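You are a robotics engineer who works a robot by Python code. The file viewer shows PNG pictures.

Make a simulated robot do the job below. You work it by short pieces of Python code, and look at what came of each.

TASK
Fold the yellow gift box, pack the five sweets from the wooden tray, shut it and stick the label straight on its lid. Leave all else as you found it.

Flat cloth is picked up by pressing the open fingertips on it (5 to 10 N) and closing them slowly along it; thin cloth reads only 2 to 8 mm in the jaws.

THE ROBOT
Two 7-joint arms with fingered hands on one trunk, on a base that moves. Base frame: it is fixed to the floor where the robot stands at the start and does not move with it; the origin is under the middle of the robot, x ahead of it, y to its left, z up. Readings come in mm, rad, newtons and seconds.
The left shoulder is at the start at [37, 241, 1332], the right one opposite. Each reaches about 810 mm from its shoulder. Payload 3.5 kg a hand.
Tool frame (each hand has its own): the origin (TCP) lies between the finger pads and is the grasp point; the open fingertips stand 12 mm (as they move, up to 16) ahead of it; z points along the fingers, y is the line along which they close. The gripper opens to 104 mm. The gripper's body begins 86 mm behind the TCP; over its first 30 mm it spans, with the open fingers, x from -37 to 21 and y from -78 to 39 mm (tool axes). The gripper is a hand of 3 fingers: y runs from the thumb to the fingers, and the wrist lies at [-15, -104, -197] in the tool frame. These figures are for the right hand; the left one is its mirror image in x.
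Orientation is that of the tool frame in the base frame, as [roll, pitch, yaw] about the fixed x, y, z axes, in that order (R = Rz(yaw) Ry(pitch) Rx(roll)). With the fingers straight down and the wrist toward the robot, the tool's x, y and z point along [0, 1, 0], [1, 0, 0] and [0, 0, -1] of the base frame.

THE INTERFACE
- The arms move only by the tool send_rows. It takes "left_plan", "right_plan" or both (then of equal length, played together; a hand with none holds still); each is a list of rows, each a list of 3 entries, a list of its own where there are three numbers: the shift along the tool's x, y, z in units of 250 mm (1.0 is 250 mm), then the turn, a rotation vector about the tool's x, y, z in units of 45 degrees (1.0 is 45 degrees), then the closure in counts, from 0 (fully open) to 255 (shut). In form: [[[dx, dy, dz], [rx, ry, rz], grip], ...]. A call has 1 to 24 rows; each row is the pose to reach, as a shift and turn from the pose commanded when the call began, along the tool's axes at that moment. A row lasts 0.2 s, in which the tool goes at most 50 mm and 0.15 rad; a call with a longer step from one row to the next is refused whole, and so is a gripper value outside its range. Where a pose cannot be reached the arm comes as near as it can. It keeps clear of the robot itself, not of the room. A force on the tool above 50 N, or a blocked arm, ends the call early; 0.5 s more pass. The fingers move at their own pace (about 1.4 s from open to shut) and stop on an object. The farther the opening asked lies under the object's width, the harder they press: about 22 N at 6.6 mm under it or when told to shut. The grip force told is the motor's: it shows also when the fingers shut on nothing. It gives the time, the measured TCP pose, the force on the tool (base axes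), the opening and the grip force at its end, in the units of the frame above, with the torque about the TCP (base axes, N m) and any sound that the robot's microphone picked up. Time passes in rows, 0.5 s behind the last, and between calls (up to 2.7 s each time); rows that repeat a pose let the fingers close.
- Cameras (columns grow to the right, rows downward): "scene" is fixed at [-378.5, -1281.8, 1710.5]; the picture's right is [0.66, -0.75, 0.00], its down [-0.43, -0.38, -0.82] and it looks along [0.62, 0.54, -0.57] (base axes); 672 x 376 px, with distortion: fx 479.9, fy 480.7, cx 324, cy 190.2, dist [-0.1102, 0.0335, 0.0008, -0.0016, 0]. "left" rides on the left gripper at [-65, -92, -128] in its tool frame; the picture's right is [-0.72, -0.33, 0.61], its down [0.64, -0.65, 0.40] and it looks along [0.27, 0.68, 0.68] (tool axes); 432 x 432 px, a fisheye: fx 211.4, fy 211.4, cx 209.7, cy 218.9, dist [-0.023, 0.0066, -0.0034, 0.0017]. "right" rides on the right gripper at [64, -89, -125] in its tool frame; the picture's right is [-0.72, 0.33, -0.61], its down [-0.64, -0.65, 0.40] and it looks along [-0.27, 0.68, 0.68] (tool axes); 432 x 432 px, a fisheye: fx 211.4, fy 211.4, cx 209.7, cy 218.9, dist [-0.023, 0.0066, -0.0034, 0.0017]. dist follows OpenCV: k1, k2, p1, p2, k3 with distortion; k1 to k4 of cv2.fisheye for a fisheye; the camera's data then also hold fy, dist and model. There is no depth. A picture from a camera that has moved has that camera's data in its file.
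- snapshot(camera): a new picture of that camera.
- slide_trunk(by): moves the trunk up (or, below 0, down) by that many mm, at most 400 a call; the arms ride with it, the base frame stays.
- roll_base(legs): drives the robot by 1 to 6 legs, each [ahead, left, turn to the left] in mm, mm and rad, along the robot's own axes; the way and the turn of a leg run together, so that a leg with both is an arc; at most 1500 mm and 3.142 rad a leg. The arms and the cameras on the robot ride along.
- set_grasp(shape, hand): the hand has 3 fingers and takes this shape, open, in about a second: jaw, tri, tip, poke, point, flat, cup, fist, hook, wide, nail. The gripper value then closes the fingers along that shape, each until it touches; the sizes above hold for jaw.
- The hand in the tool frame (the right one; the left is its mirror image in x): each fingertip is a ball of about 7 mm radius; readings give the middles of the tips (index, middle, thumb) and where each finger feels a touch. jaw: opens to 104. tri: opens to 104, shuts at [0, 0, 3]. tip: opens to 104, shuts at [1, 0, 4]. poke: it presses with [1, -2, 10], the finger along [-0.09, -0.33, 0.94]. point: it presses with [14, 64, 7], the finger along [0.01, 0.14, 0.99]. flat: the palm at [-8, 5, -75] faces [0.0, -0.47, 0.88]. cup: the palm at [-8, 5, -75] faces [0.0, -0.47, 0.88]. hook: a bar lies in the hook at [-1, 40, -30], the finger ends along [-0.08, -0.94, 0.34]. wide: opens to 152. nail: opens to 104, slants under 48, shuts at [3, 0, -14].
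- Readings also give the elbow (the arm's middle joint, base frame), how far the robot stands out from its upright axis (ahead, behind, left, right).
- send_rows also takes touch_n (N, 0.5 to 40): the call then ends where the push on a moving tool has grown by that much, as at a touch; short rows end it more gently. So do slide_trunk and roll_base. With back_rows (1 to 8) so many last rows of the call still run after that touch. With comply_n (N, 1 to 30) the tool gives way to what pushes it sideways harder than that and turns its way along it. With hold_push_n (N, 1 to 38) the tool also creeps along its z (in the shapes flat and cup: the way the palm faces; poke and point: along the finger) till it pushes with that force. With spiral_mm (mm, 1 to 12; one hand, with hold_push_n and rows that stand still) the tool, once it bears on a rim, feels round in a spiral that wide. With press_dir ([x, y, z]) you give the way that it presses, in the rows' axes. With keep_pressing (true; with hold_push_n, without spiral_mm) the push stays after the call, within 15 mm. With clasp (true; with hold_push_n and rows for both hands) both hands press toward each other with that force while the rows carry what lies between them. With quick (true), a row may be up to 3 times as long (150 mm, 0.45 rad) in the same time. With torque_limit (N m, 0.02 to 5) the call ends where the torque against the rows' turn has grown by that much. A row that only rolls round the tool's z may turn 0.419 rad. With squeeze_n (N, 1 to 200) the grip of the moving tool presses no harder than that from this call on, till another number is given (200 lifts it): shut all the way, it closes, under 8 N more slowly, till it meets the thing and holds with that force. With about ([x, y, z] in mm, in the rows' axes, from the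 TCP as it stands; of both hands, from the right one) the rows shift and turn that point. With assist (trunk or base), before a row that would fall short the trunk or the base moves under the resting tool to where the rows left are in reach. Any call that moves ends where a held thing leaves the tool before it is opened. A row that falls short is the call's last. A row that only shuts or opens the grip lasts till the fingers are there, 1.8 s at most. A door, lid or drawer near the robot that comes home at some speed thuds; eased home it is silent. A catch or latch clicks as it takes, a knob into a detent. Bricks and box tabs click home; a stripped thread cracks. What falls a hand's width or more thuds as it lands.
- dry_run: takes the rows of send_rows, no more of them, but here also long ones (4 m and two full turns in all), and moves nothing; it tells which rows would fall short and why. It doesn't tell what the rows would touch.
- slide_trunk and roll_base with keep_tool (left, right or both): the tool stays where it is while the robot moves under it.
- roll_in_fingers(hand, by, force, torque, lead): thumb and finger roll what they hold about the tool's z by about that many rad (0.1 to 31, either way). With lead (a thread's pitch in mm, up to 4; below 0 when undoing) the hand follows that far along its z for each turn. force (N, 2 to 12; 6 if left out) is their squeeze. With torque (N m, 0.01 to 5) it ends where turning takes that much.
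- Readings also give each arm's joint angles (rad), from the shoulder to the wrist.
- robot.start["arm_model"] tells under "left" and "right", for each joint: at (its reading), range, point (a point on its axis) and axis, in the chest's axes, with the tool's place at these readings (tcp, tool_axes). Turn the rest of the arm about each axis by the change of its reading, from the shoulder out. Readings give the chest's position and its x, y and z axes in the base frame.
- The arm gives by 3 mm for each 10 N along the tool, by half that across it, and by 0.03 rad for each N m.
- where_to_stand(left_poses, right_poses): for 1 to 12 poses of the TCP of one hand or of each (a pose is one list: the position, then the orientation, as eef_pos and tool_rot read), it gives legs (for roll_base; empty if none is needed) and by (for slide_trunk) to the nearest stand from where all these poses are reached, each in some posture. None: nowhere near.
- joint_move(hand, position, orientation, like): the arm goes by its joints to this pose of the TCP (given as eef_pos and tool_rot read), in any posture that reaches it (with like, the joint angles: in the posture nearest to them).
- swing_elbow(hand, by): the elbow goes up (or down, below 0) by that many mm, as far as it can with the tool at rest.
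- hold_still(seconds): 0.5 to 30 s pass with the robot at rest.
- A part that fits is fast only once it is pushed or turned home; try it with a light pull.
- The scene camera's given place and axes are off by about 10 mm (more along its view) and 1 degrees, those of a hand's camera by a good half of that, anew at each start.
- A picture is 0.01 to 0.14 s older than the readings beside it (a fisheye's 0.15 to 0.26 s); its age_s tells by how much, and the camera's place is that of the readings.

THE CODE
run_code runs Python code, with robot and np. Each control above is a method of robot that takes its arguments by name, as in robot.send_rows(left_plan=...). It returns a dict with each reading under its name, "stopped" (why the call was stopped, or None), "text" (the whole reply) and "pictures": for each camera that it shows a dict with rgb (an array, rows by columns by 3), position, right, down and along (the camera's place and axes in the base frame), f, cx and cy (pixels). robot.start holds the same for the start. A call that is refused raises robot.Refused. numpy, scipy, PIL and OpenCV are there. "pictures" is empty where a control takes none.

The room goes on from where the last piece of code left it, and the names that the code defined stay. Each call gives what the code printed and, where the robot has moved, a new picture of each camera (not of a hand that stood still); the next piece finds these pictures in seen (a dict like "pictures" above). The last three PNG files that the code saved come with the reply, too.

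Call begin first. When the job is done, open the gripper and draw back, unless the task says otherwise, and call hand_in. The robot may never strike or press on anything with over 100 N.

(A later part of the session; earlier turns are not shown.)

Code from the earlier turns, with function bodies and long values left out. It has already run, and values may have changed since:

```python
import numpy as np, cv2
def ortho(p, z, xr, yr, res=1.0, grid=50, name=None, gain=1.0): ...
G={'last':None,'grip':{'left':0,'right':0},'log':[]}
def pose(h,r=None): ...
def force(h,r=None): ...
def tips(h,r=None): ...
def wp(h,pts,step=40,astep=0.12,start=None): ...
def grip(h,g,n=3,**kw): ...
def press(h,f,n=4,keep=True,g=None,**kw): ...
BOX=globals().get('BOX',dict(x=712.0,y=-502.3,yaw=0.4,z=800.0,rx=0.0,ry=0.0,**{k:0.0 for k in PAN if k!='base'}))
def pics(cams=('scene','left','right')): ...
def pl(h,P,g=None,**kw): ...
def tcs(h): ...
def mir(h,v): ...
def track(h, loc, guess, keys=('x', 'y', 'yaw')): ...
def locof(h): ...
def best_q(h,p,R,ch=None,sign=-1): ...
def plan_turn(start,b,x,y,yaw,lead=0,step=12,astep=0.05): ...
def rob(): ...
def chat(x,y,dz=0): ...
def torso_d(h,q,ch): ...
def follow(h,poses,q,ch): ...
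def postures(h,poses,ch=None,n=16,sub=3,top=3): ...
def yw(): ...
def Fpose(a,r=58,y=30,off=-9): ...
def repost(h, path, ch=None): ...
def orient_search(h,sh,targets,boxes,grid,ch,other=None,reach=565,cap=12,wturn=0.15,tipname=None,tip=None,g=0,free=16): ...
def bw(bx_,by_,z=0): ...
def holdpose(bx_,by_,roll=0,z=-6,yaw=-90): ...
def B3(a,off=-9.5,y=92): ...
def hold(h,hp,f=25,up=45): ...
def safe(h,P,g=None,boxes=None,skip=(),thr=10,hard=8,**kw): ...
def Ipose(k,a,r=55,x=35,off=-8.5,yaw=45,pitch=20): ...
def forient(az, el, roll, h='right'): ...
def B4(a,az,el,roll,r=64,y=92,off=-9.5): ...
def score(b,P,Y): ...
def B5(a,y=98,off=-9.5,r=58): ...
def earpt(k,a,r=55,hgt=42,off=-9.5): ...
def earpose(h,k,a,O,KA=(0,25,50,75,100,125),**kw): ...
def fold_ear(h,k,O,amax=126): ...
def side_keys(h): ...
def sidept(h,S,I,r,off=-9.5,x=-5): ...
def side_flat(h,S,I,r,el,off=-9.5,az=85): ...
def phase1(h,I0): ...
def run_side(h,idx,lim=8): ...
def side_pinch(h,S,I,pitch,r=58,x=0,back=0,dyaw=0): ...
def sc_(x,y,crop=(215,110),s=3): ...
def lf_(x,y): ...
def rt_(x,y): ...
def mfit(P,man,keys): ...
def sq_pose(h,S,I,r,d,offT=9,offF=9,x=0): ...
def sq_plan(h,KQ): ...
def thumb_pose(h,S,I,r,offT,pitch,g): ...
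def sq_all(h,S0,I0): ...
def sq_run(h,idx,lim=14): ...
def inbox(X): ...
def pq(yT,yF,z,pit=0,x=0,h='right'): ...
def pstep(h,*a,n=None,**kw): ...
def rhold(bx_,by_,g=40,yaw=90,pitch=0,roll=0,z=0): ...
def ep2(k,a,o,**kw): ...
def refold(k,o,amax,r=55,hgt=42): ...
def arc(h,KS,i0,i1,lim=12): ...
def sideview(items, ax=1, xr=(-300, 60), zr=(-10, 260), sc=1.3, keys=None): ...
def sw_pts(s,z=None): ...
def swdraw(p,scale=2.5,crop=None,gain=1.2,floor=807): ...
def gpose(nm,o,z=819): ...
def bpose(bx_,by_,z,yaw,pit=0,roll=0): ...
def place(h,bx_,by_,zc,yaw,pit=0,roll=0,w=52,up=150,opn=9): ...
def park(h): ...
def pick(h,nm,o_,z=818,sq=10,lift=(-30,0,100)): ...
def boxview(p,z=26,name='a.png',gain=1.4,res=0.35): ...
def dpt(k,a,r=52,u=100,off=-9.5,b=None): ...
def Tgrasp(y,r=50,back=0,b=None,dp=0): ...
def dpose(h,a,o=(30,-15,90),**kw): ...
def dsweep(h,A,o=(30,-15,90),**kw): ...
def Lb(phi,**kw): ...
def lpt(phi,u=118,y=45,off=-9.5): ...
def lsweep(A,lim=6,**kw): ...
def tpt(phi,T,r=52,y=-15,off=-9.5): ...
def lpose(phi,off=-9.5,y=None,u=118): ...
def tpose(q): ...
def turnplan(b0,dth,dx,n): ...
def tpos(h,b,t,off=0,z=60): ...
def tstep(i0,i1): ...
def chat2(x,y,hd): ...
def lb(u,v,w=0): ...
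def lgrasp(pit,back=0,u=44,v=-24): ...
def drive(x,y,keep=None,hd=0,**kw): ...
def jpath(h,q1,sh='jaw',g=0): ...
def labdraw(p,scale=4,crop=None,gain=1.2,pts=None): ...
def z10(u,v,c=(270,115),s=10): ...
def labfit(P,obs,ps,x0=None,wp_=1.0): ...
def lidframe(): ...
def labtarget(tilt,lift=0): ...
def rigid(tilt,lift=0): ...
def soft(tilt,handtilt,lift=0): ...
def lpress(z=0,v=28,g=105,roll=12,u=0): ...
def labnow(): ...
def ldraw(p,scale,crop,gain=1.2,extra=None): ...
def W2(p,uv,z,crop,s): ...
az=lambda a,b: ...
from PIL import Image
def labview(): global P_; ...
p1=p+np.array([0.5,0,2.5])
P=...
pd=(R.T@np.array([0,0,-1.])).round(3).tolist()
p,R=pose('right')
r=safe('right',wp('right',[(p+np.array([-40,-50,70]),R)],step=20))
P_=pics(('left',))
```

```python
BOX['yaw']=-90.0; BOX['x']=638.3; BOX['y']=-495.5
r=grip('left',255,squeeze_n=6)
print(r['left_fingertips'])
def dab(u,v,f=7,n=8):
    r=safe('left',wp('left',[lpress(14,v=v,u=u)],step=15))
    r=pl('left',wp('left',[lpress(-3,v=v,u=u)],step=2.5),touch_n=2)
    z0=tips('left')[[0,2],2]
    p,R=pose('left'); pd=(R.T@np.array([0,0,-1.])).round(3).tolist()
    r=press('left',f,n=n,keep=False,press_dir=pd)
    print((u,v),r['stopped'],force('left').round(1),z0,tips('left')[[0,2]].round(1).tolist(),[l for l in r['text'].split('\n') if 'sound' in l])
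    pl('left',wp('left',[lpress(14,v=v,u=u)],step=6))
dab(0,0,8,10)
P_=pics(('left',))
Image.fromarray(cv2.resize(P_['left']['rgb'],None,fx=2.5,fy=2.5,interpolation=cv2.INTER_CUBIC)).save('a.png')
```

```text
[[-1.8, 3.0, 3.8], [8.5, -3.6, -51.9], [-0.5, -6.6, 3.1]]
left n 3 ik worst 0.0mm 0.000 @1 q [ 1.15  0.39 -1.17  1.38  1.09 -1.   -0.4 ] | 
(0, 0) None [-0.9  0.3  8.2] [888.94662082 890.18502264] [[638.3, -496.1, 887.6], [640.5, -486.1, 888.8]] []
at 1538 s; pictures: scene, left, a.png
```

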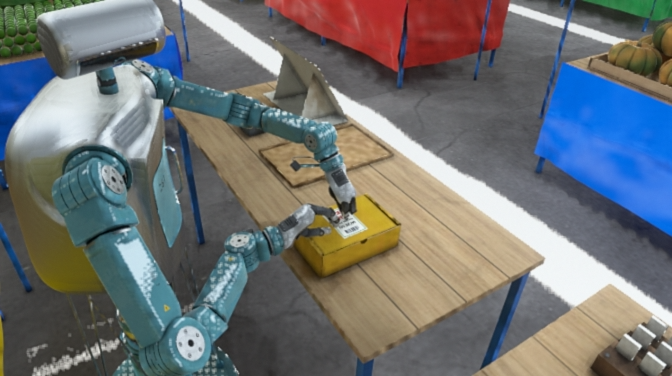

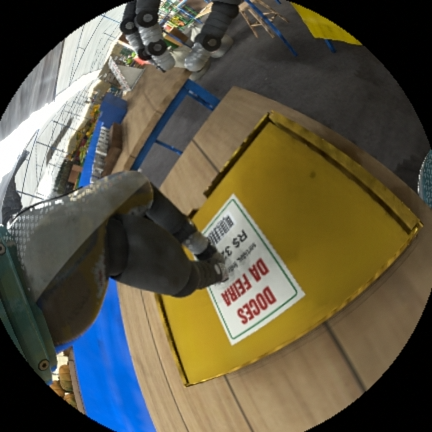

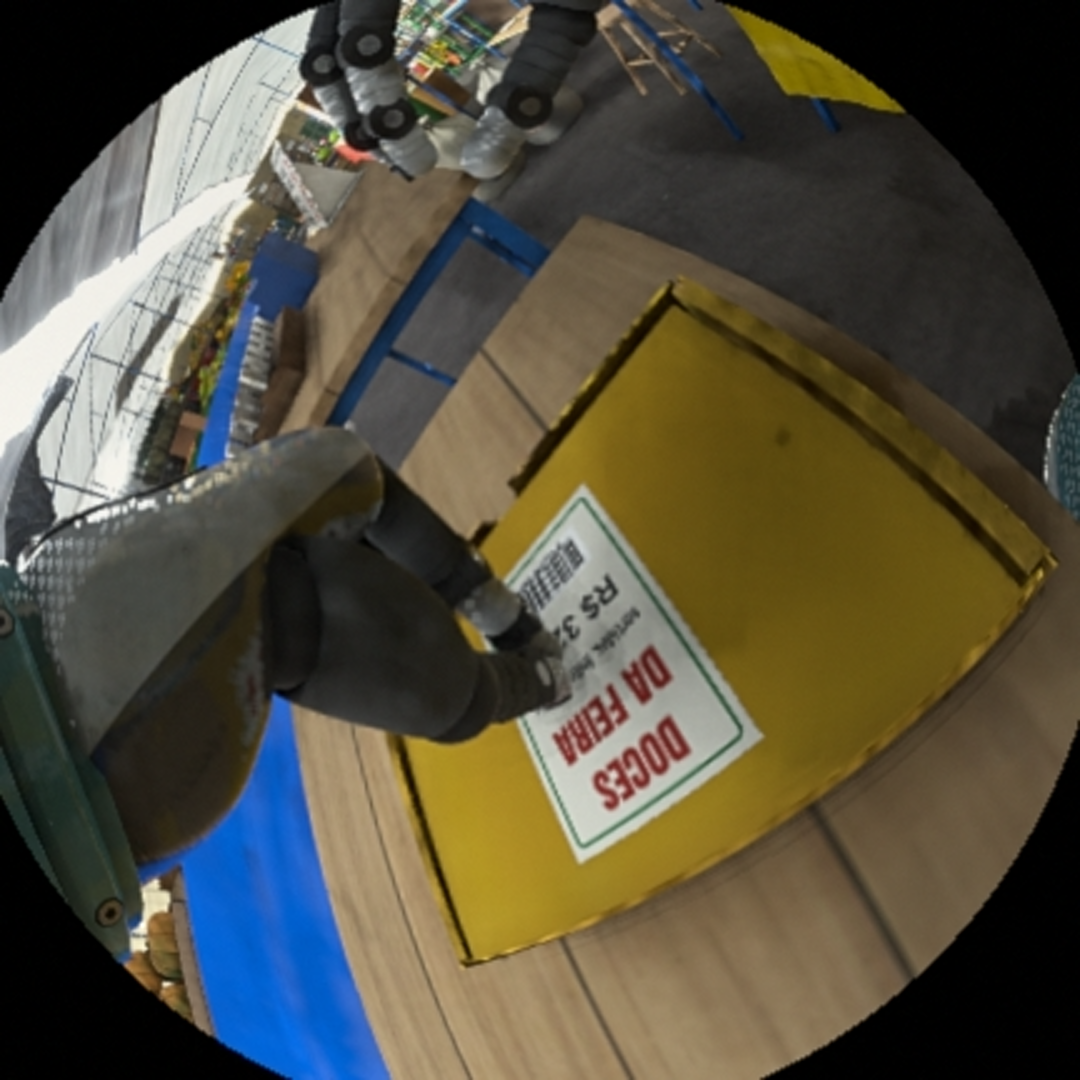

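```python
for u,v in [(-40,24),(-40,-24),(40,-24),(40,24)]:
    dab(u,v,7,7)
r=safe('left',wp('left',[lpress(50,v=30,u=0)],step=15))
P_=pics(('left',))
ortho(P_['left'],880,(500,780),(-600,-400),res=0.3,grid=20,name='b.png',gain=1.1)
```

```text
left n 4 ik worst 0.1mm 0.000 @3 q [ 1.13  0.48 -1.13  1.39  1.16 -1.01 -0.51] | 
(-40, 24) None [-0.8  0.6  7.5] [888.43444297 889.70242776] [[661.7, -456.8, 887.5], [664.8, -448.0, 889.4]] []
left n 4 ik worst 0.2mm 0.001 @1 q [ 1.08  0.53 -1.14  1.61  1.05 -1.04 -0.32] | 
(-40, -24) None [-1.3  1.5  6.9] [889.11335554 890.45609743] [[611.4, -455.4, 888.6], [614.6, -443.8, 889.9]] []
left n 6 ik worst 0.0mm 0.000 @5 q [ 1.14  0.27 -1.17  1.34  1.   -1.02 -0.33] | index-L 9@0
(40, -24) None [-1.9 -0.6  6.5] [886.17645767 887.35271838] [[614.7, -536.4, 886.9], [618.1, -526.4, 890.2]] []
left n 4 ik worst 0.0mm 0.000 @3 q [ 1.19  0.21 -1.12  1.08  1.11 -0.99 -0.54] | 
(40, 24) None [-1.7  0.9  6.7] [885.0670798  886.23183691] [[662.8, -537.1, 884.7], [666.4, -526.2, 885.8]] []
left n 4 ik worst 0.0mm 0.000 @1 q [ 1.2   0.35 -1.08  1.27  1.14 -1.08 -0.51] |
at 1568 s; pictures: scene, left, b.png
```

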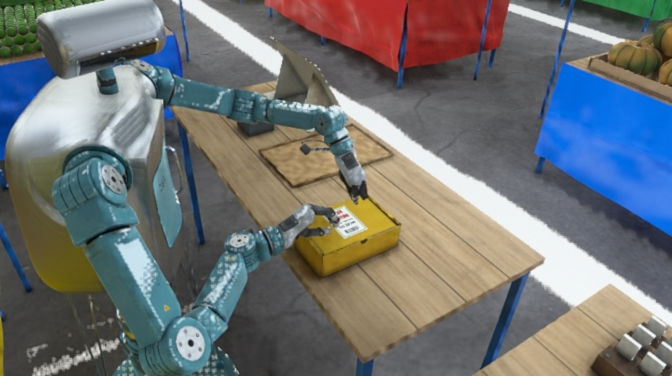

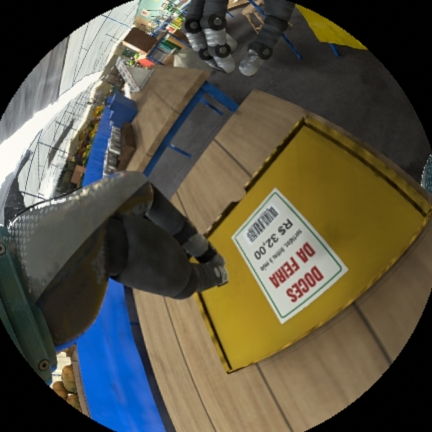

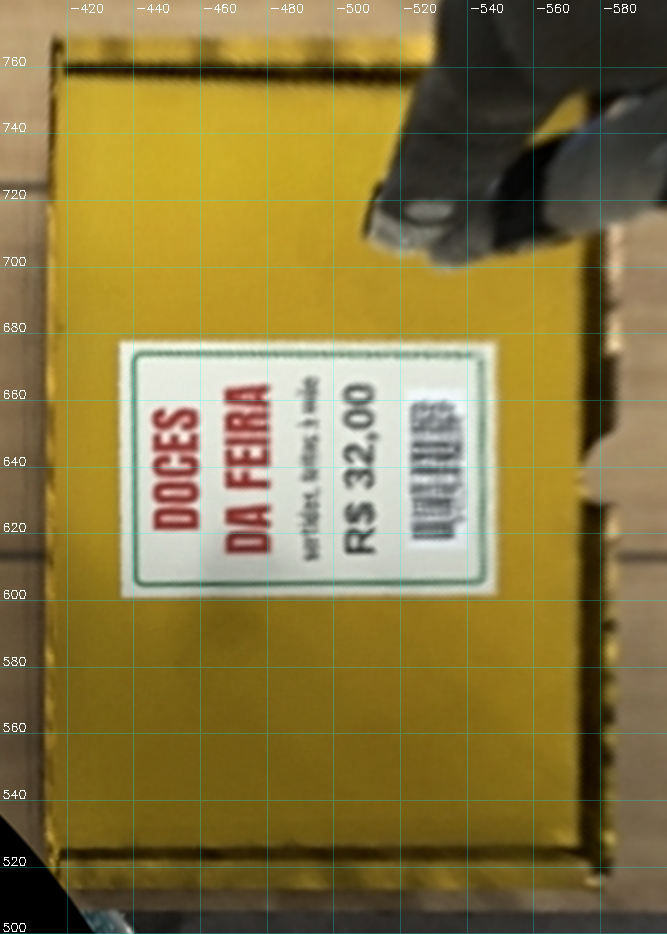

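```python
pb=P_['left']
safe('left',wp('left',[lpress(12,v=0,u=-10)],step=15))
r=pl('left',wp('left',[lpress(-2,v=0,u=-10)],step=2.5),touch_n=1.5)
p,R=pose('left'); pd=(R.T@np.array([0,0,-1.])).round(3).tolist()
r=press('left',2.5,n=4,keep=False,press_dir=pd); print(force('left'))
for k in range(3):
    p,R=pose('left')
    r=pl('left',wp('left',[(p+np.array([0,-3,0]),R)],step=1.0),hold_push_n=2.5,press_dir=pd)
    print(r['stopped'],force('left').round(2),pose('left')[0].round(1),tips('left')[[0,2]].round(1).tolist())
p,R=pose('left')
pl('left',wp('left',[(p+np.array([0,0,12]),R)],step=4))
r=safe('left',wp('left',[lpress(50,v=30,u=0)],step=15))
P_=pics(('left',))
ortho(P_['left'],880,(500,780),(-600,-400),res=0.3,grid=20,name='b.png',gain=1.1)
```

```text
left n 4 ik worst 0.0mm 0.000 @0 q [ 1.1   0.41 -1.1   1.41  1.06 -1.03 -0.42] | 
[-0.22095433  0.66421321  3.6       ]
None [-0.76 -0.25  3.6 ] [ 639.7 -485.5  892.1] [[639.3, -488.8, 887.7], [641.8, -479.7, 889.9]]
None [0.6  1.04 3.  ] [ 638.6 -487.8  892.9] [[636.9, -490.4, 888.3], [641.0, -482.6, 890.6]]
None [0.16 0.16 1.4 ] [ 638.1 -491.7  892.4] [[637.1, -494.9, 887.7], [641.0, -484.4, 888.8]]
left n 4 ik worst 0.0mm 0.000 @3 q [ 1.2   0.35 -1.07  1.27  1.13 -1.09 -0.51] |
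at 1581 s; pictures: scene, b.png
```

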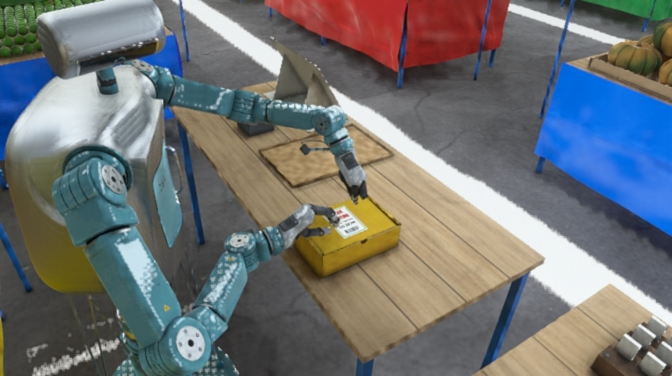

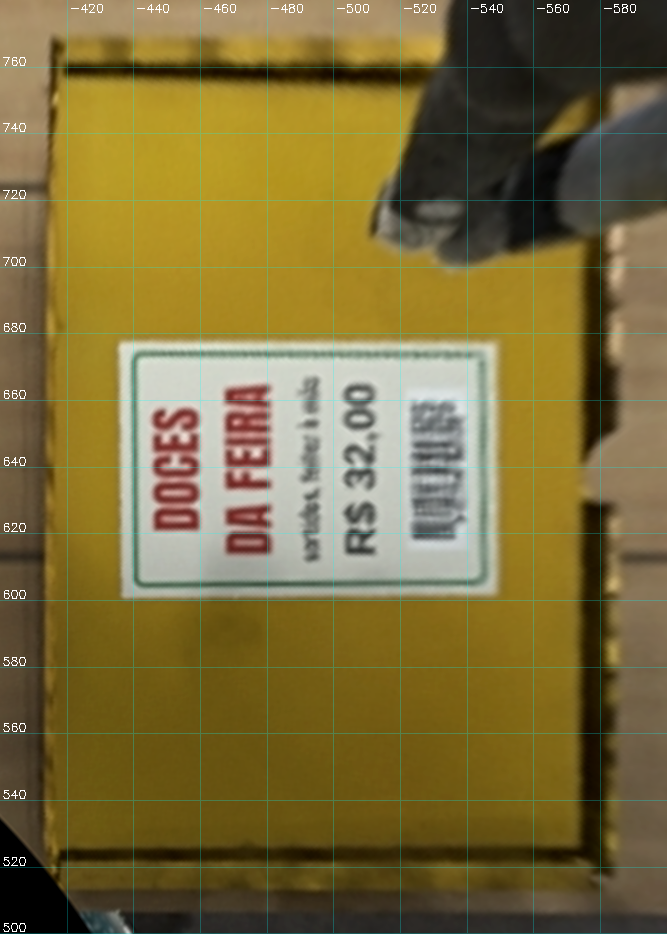

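```python
def stroke(u0,v0,u1,v1,f=4.5):
    safe('left',wp('left',[lpress(12,v=v0,u=u0)],step=15))
    r=pl('left',wp('left',[lpress(-2,v=v0,u=u0)],step=2.5),touch_n=1.5)
    p,R=pose('left'); pd=(R.T@np.array([0,0,-1.])).round(3).tolist()
    r=press('left',f,n=3,keep=False,press_dir=pd)
    d=lpress(0,v=v1,u=u1)[0]-lpress(0,v=v0,u=u0)[0]
    for k in range(2):
        p,R=pose('left')
        r=pl('left',wp('left',[(p+d/2,R)],step=2.5),hold_push_n=f,press_dir=pd)
        print(r['stopped'],force('left').round(2),pose('left')[0].round(1))
    p,R=pose('left')
    pl('left',wp('left',[(p+np.array([0,0,12]),R)],step=4))
stroke(0,0,-22,0)
r=safe('left',wp('left',[lpress(50,v=30,u=0)],step=15))
P_=pics(('left',))
ortho(P_['left'],880,(500,780),(-600,-400),res=0.3,grid=20,name='b.png',gain=1.1)
```

```text
left n 4 ik worst 0.0mm 0.000 @0 q [ 1.1   0.37 -1.1   1.38  1.05 -1.04 -0.43] | 
None [-1.17 -0.92  4.1 ] [ 639.  -483.   891.3]
None [-0.63 -1.9   3.3 ] [ 639.3 -472.7  891.7]
left n 4 ik worst 0.0mm 0.000 @3 q [ 1.19  0.34 -1.05  1.27  1.13 -1.1  -0.51] |
at 1593 s; pictures: scene, b.png
```

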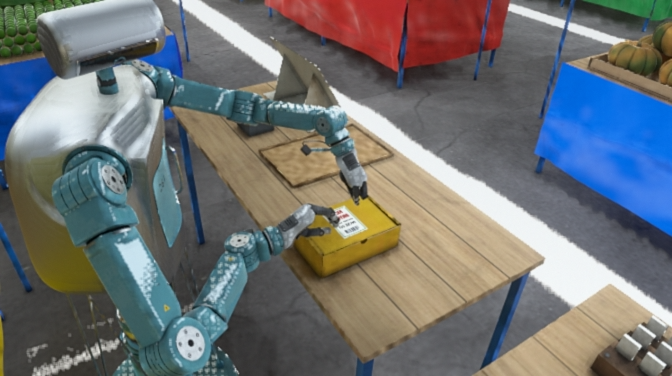

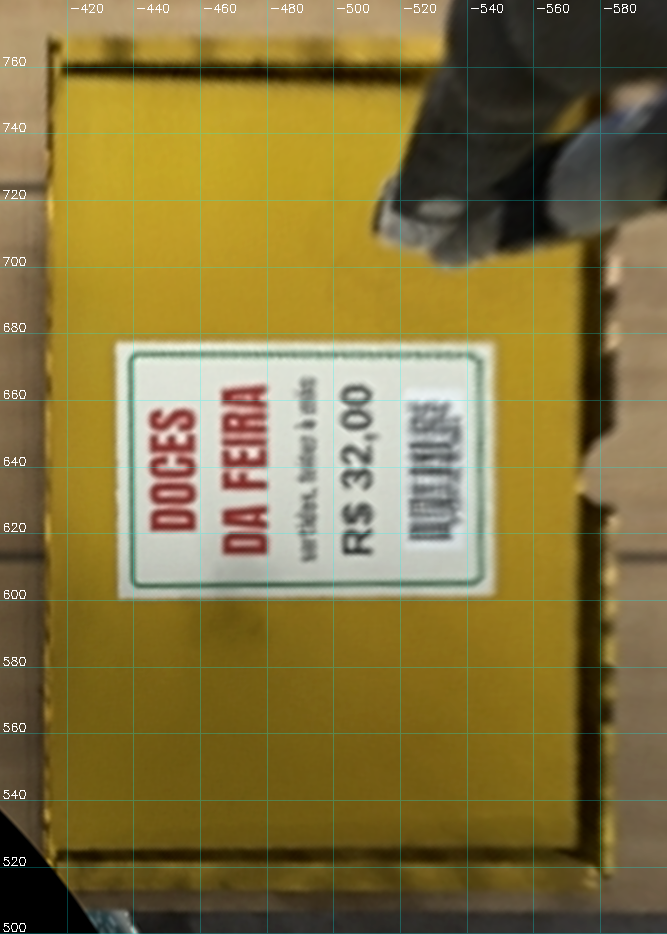

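```python
stroke(-20,0,-47,0); stroke(0,0,44,0); stroke(0,0,0,-28); stroke(0,0,0,28)
r=safe('left',wp('left',[lpress(50,v=30,u=0)],step=15))
P_=pics(('left','right'))
ortho(P_['left'],880,(500,780),(-600,-400),res=0.3,grid=20,name='b.png',gain=1.1)
Image.fromarray(cv2.resize(P_['right']['rgb'][180:400,0:220],None,fx=5,fy=5,interpolation=cv2.INTER_CUBIC)).save('c.png')
```

```text
left n 4 ik worst 0.0mm 0.000 @1 q [ 1.08  0.43 -1.07  1.44  1.05 -1.05 -0.43] | 
None [-1.11 -2.05  4.2 ] [ 638.7 -460.8  892.6]
None [-0.76 -1.2   3.5 ] [ 639.6 -446.9  892.6]
left n 4 ik worst 0.0mm 0.000 @3 q [ 1.09  0.36 -1.07  1.38  1.03 -1.06 -0.44] | 
None [0.25 1.77 4.8 ] [ 639.4 -514.7  890.8]
None [-0.79 -0.16  3.9 ] [ 638.3 -537.   890. ]
left n 3 ik worst 0.0mm 0.000 @0 q [ 1.08  0.36 -1.06  1.38  1.03 -1.06 -0.44] | index-L 10@0
None [ 2.02 -1.01  4.5 ] [ 629.  -494.4  892. ]
None [1.64 0.13 4.9 ] [ 613.4 -493.8  891.5]
left n 2 ik worst 0.0mm 0.000 @1 q [ 1.08  0.36 -1.05  1.38  1.02 -1.07 -0.45] | 
None [-1.87  0.54  4.5 ] [ 651.3 -492.3  891.8]
None [-1.42  0.79  4.2 ] [ 666.4 -493.1  892.4]
left n 3 ik worst 0.2mm 0.000 @0 q [ 1.17  0.33 -1.    1.27  1.1  -1.13 -0.53] |
at 1630 s; pictures: scene, b.png, c.png
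```

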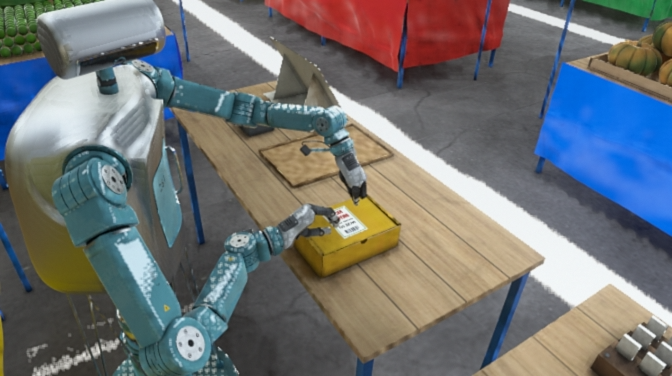

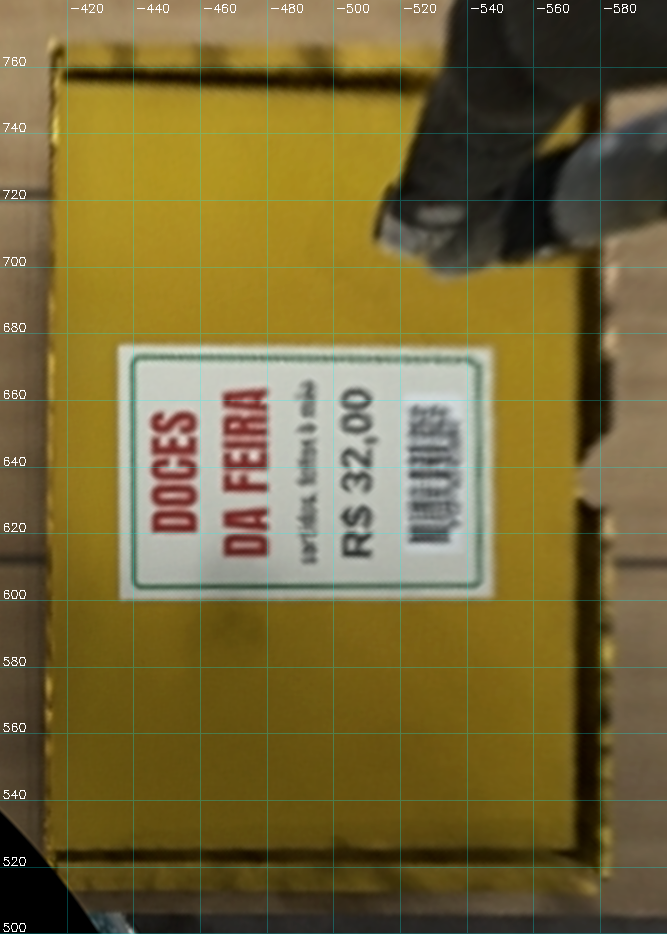

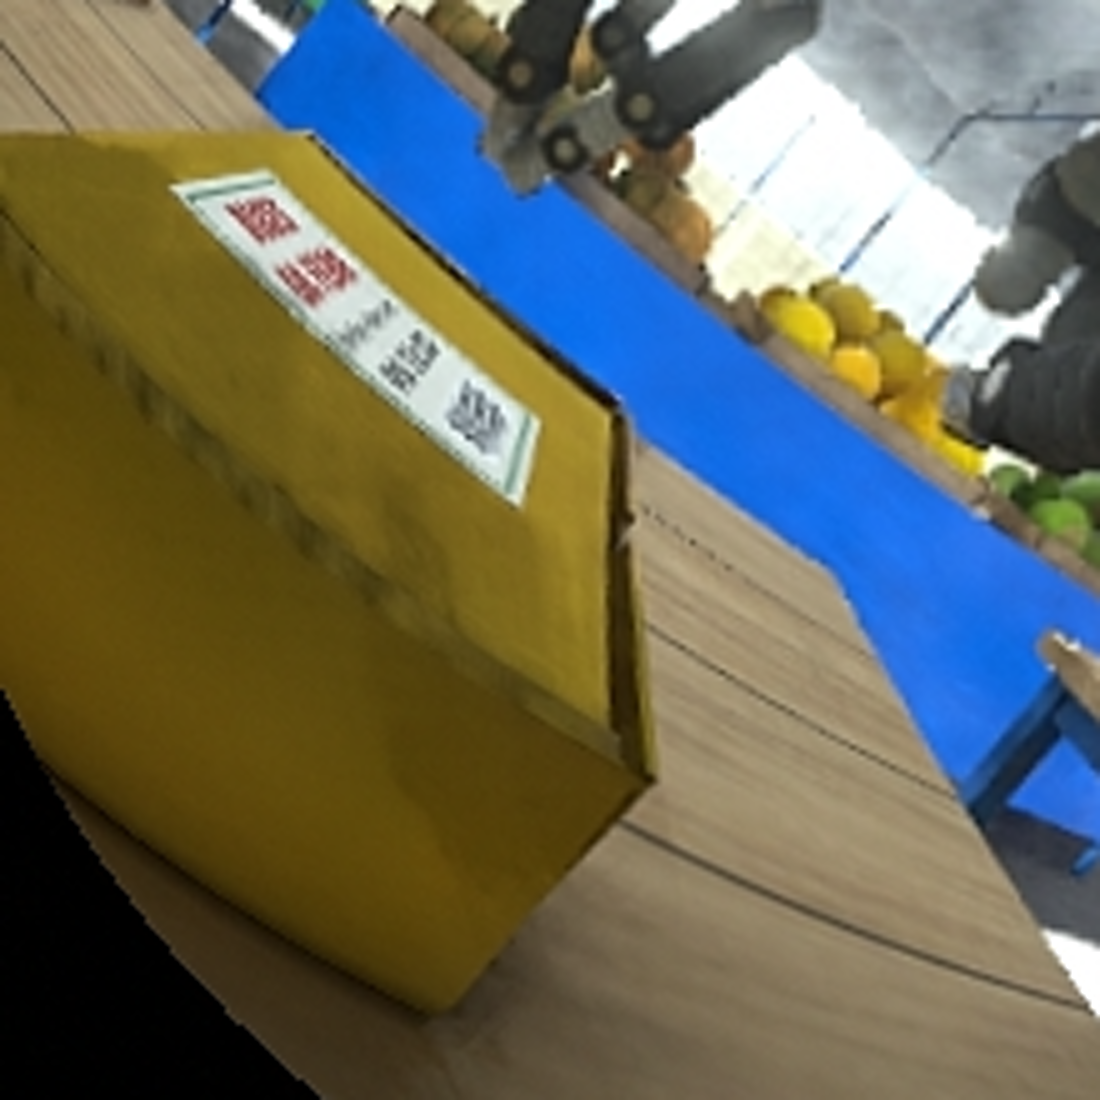

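```python
p,R=pose('left')
r=safe('left',wp('left',[(p+np.array([0,40,90]),R)],step=25))
p,R=pose('right')
r=safe('right',wp('right',[(p+np.array([-30,-50,70]),R)],step=25))
r=robot.set_grasp(shape='jaw',hand='left'); G['grip']['left']=0
r=grip('left',0,squeeze_n=200); r=grip('right',0,squeeze_n=200)
print(r['text'])
P_=pics()
Image.fromarray(cv2.resize(P_['scene']['rgb'],None,fx=2,fy=2,interpolation=cv2.INTER_CUBIC)).save('c.png')
Image.fromarray(cv2.resize(robot.start['pictures']['scene']['rgb'],None,fx=2,fy=2,interpolation=cv2.INTER_CUBIC)).save('a.png')
```

```text
left n 4 ik worst 0.0mm 0.000 @3 q [ 1.28  0.45 -0.95  1.46  1.2  -1.3  -0.44] | 
right n 4 ik worst 0.0mm 0.000 @3 q [ 0.63  0.96 -1.09  2.32 -0.74 -0.87  1.58] | 
time: 1638.5
left_eef_pos: [491.8, -643.6, 1030.0]
left_tool_rot: [-3.106, -0.211, -0.325]
left_contact_force: [-0.3, 0.0, -0.3]
left_mean force: [-0.03, -0.14, 0.0]
left_ft_torque: [0.03, 0.03, -0.01]
left_finger_gap: 96.9
left_grasp_force: 0.0
left_shape: jaw
left_fingertips: [[-6.3, 55.4, 3.8], [11.1, 59.5, 4.1], [0.5, -59.1, 1.0]]
left_joint angles: [1.262, 0.443, -0.913, 1.457, 1.178, -1.323, -0.459]
left_elbow: [450.7, -281.3, 1135.4]
right_eef_pos: [270.5, -765.6, 1049.4]
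right_tool_rot: [2.14, -0.003, 1.196]
right_contact_force: [-0.6, -1.0, 0.4]
right_mean force: [0.08, -0.04, 0.07]
right_ft_torque: [0.01, 0.0, 0.01]
right_finger_gap: 98.9
right_grasp_force: 0.0
right_shape: jaw
right_fingertips: [[5.8, 58.9, 2.9], [-11.2, 59.5, 3.4], [-0.1, -58.8, 2.1]]
right_joint angles: [0.66, 0.972, -1.119, 2.323, -0.744, -0.883, 1.59]
right_elbow: [-197.1, -811.1, 1076.6]
right joints allow a turn about the tool's z of: [2.094, -1.92]
trunk travel left (down, up): [-330.0, 424.0]
robot x, y, heading: [-21.1, -339.2, -0.704]
stands out: [631.0, 240.0, 427.0, 544.0]
chest position: [8.5, -364.8, 1234.9]
chest axes: [[0.76, -0.6414, -0.105], [0.6449, 0.7643, 0.0], [0.0802, -0.0677, 0.9945]]
stops so far: 2, the hardest at 64 N
at 1639 s; pictures: scene, right, left, c.png, a.png
```

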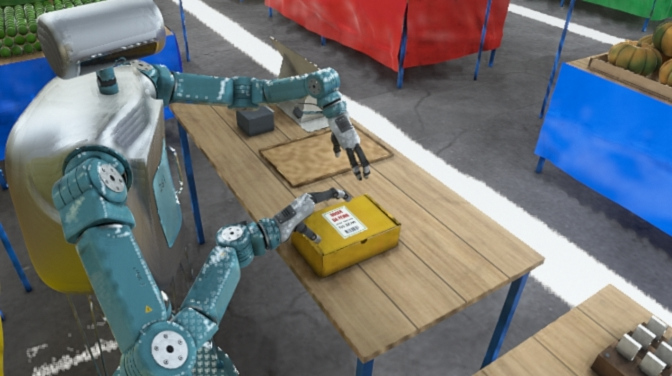

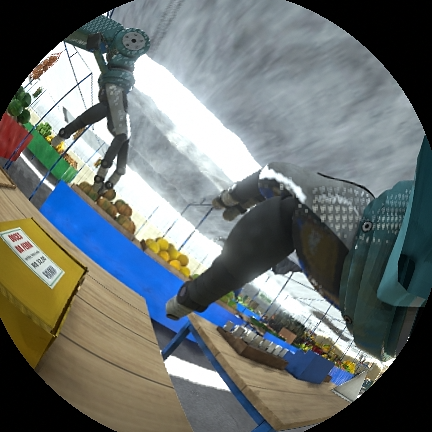

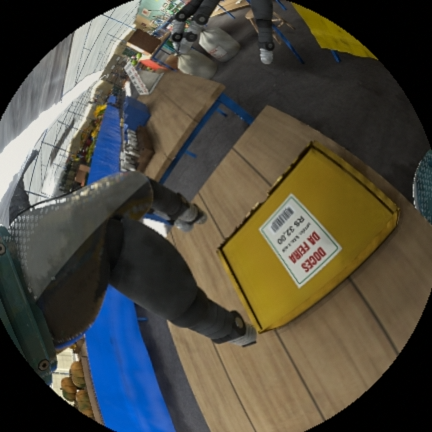

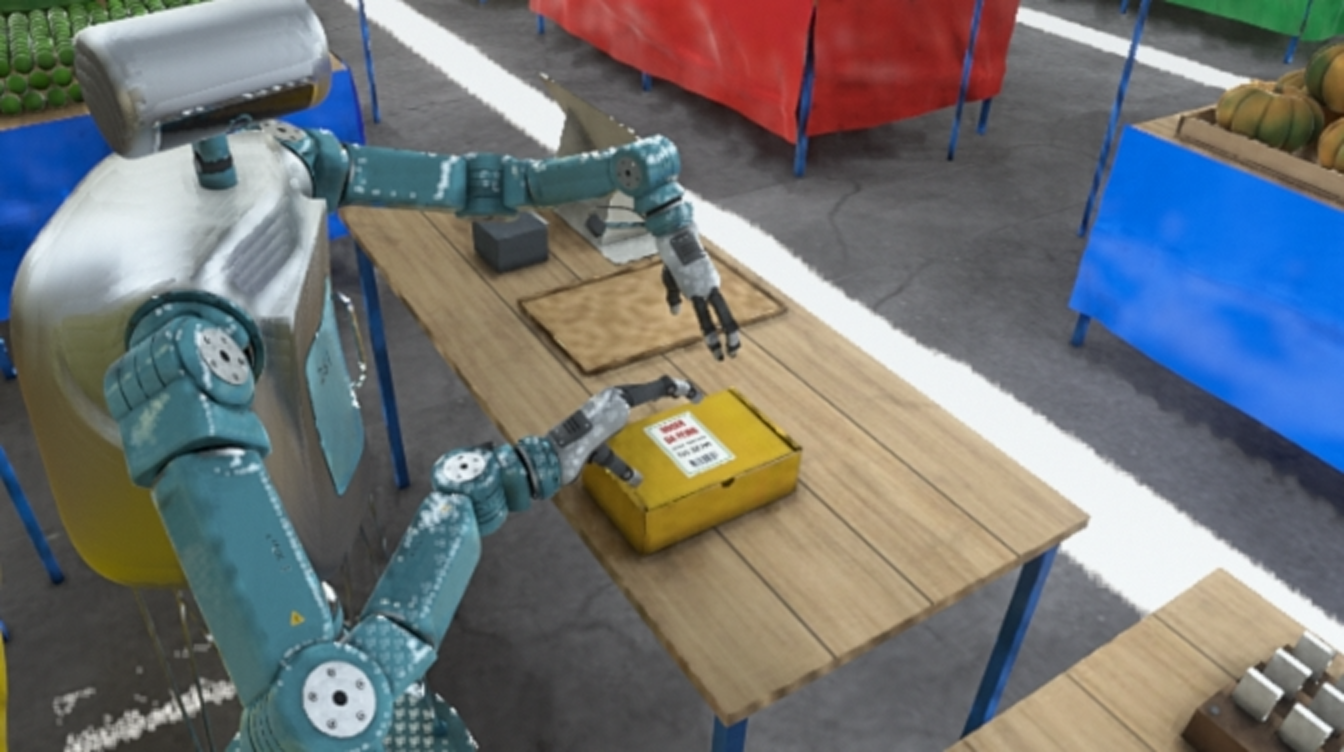

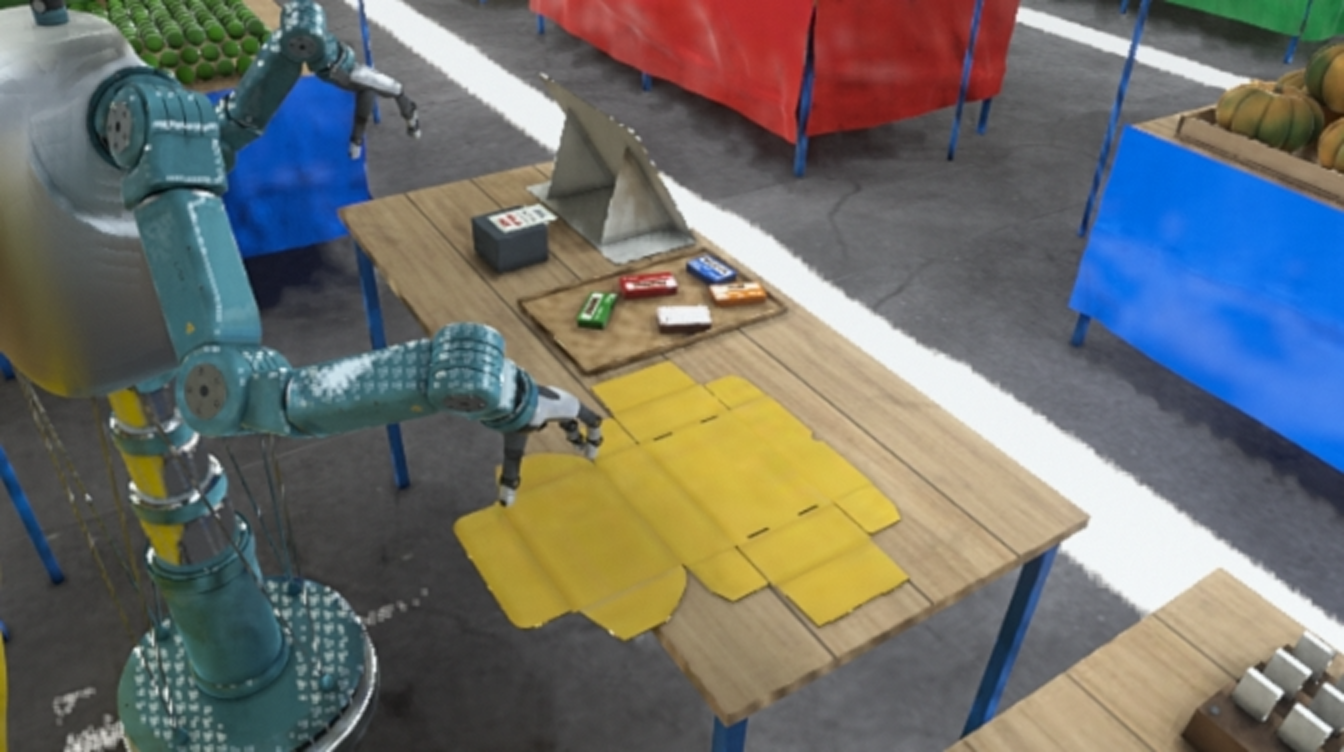

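```python
robot.hold_still(seconds=15)
P_=pics(('left',))
o=ortho(P_['left'],880,(500,780),(-600,-400),res=0.3,grid=1000,name='b.png',gain=1.0)
a=np.array(Image.open('b.png').convert('RGB')).astype(int)
m=((a[...,2]>120)&(a[...,0]>140)&(abs(a[...,0]-a[...,2])<45)).astype(np.uint8)
m[:300]=0; m[640:]=0; m[:,:90]=0; m[:,540:]=0
m=cv2.morphologyEx(m,cv2.MORPH_CLOSE,np.ones((15,15),np.uint8))
c=max(cv2.findContours(m,cv2.RETR_EXTERNAL,cv2.CHAIN_APPROX_NONE)[0],key=cv2.contourArea)
print('label',cv2.minAreaRect(c))
g=a.sum(2).astype(float)
for nm,(r0,r1) in dict(far=(55,100),near=(835,875)).items():
    xs=np.arange(90,540,5); ys=[r0+np.argmin(cv2.blur(g[r0:r1,x-2:x+3],(5,3))[:,2]) for x in xs]
    k=np.polyfit(xs,ys,1); print(nm,np.degrees(np.arctan(k[0])),np.polyval(k,310))
p,R=pose('left')
r=safe('left',wp('left',[(p+np.array([-60,120,70]),R)],step=25))
P_=pics(('scene',))
Image.fromarray(cv2.resize(P_['scene']['rgb'][90:300,220:450],None,fx=5,fy=5,interpolation=cv2.INTER_CUBIC)).save('c.png')
print(pose('left')[0],pose('right')[0],r['left_finger_gap'],r['right_finger_gap'])
```

```text
label ((308.676513671875, 474.11993408203125), (252.045654296875, 373.6647033691406), 89.68518829345703)
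far 0.9712728612227313 81.0242828332716
near 0.04282385324145387 858.6203536787807
left n 7 ik worst 0.0mm 0.000 @5 q [ 1.29  0.86 -0.83  1.94  1.44 -1.42 -0.3 ] | 
[ 609.42019773 -334.11857566 1100.5       ] [ 498.39480075 -641.58241293 1049.        ] 96.9 98.9
at 1659 s; pictures: scene, left, b.png, c.png
```

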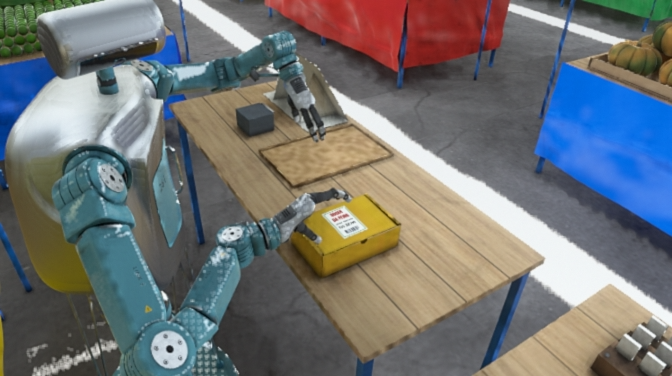

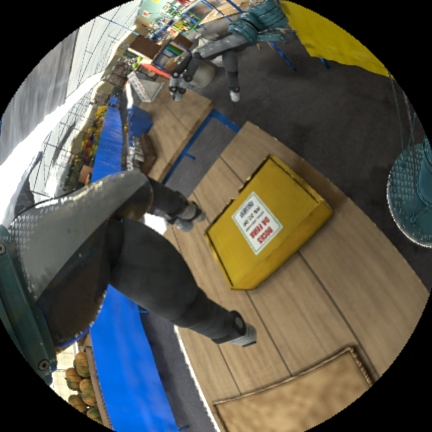

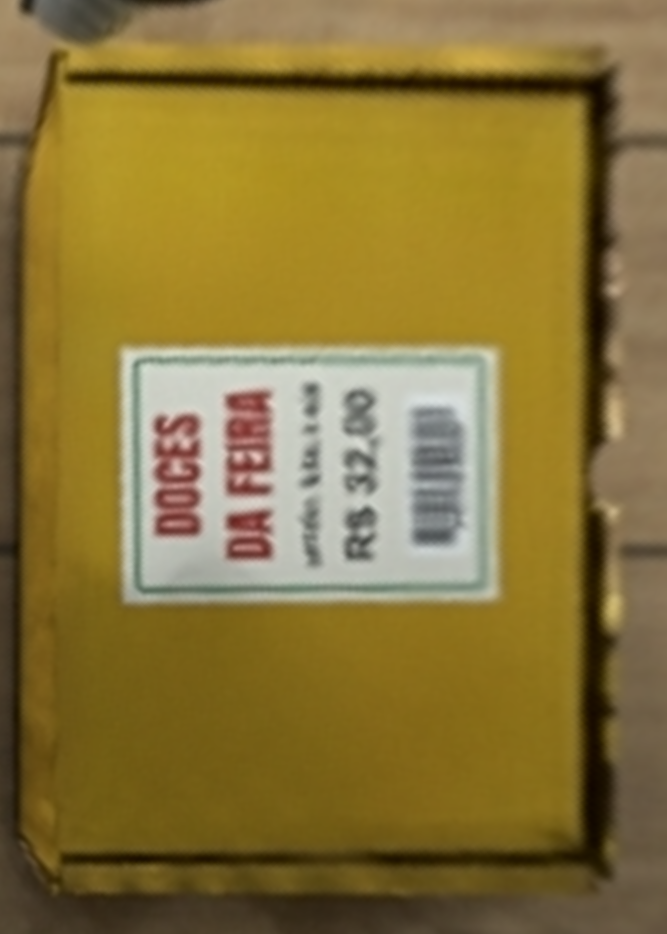

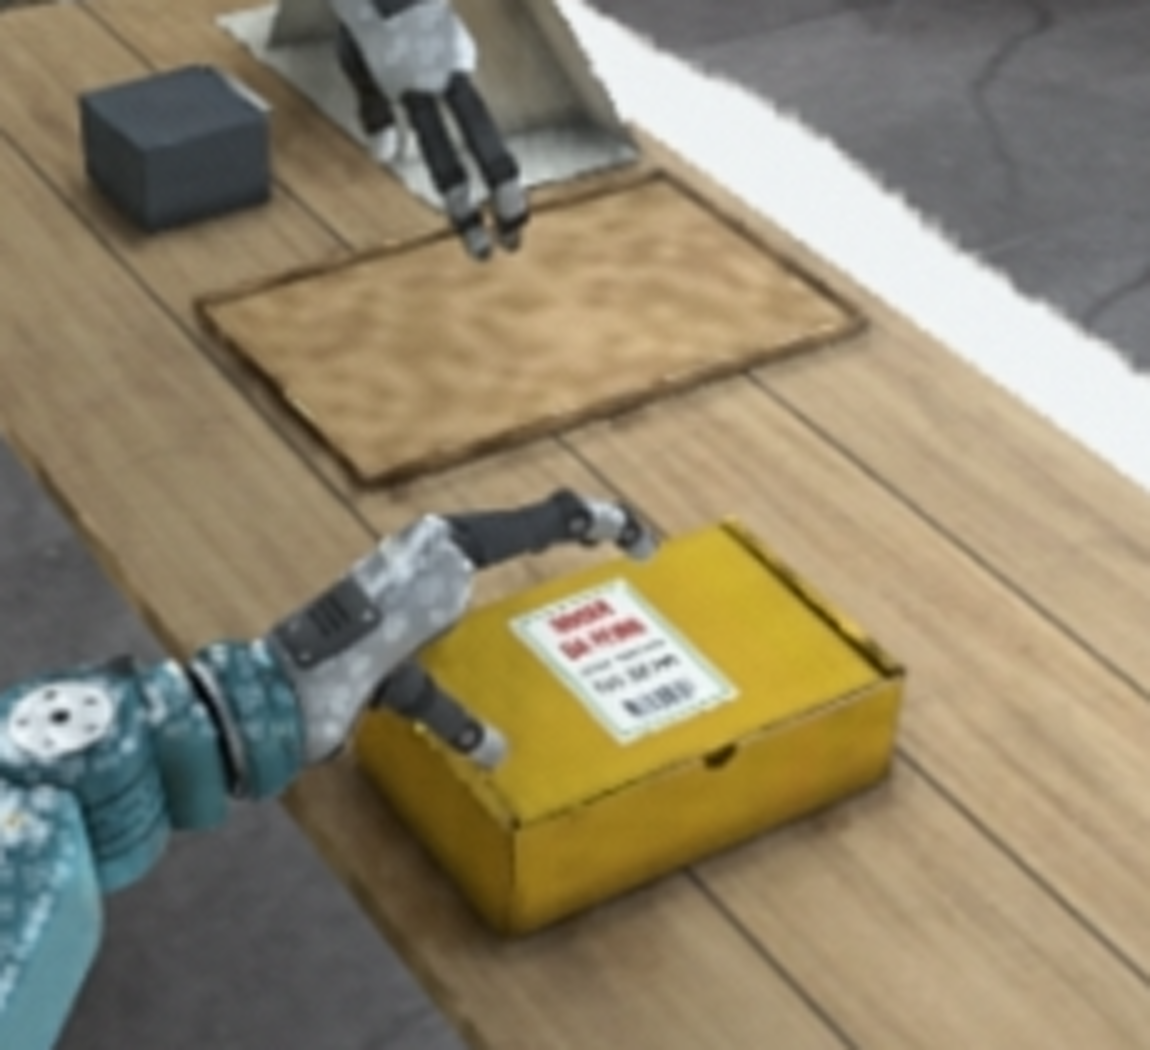

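Request:
hand_in()

```text
Handed in.
```

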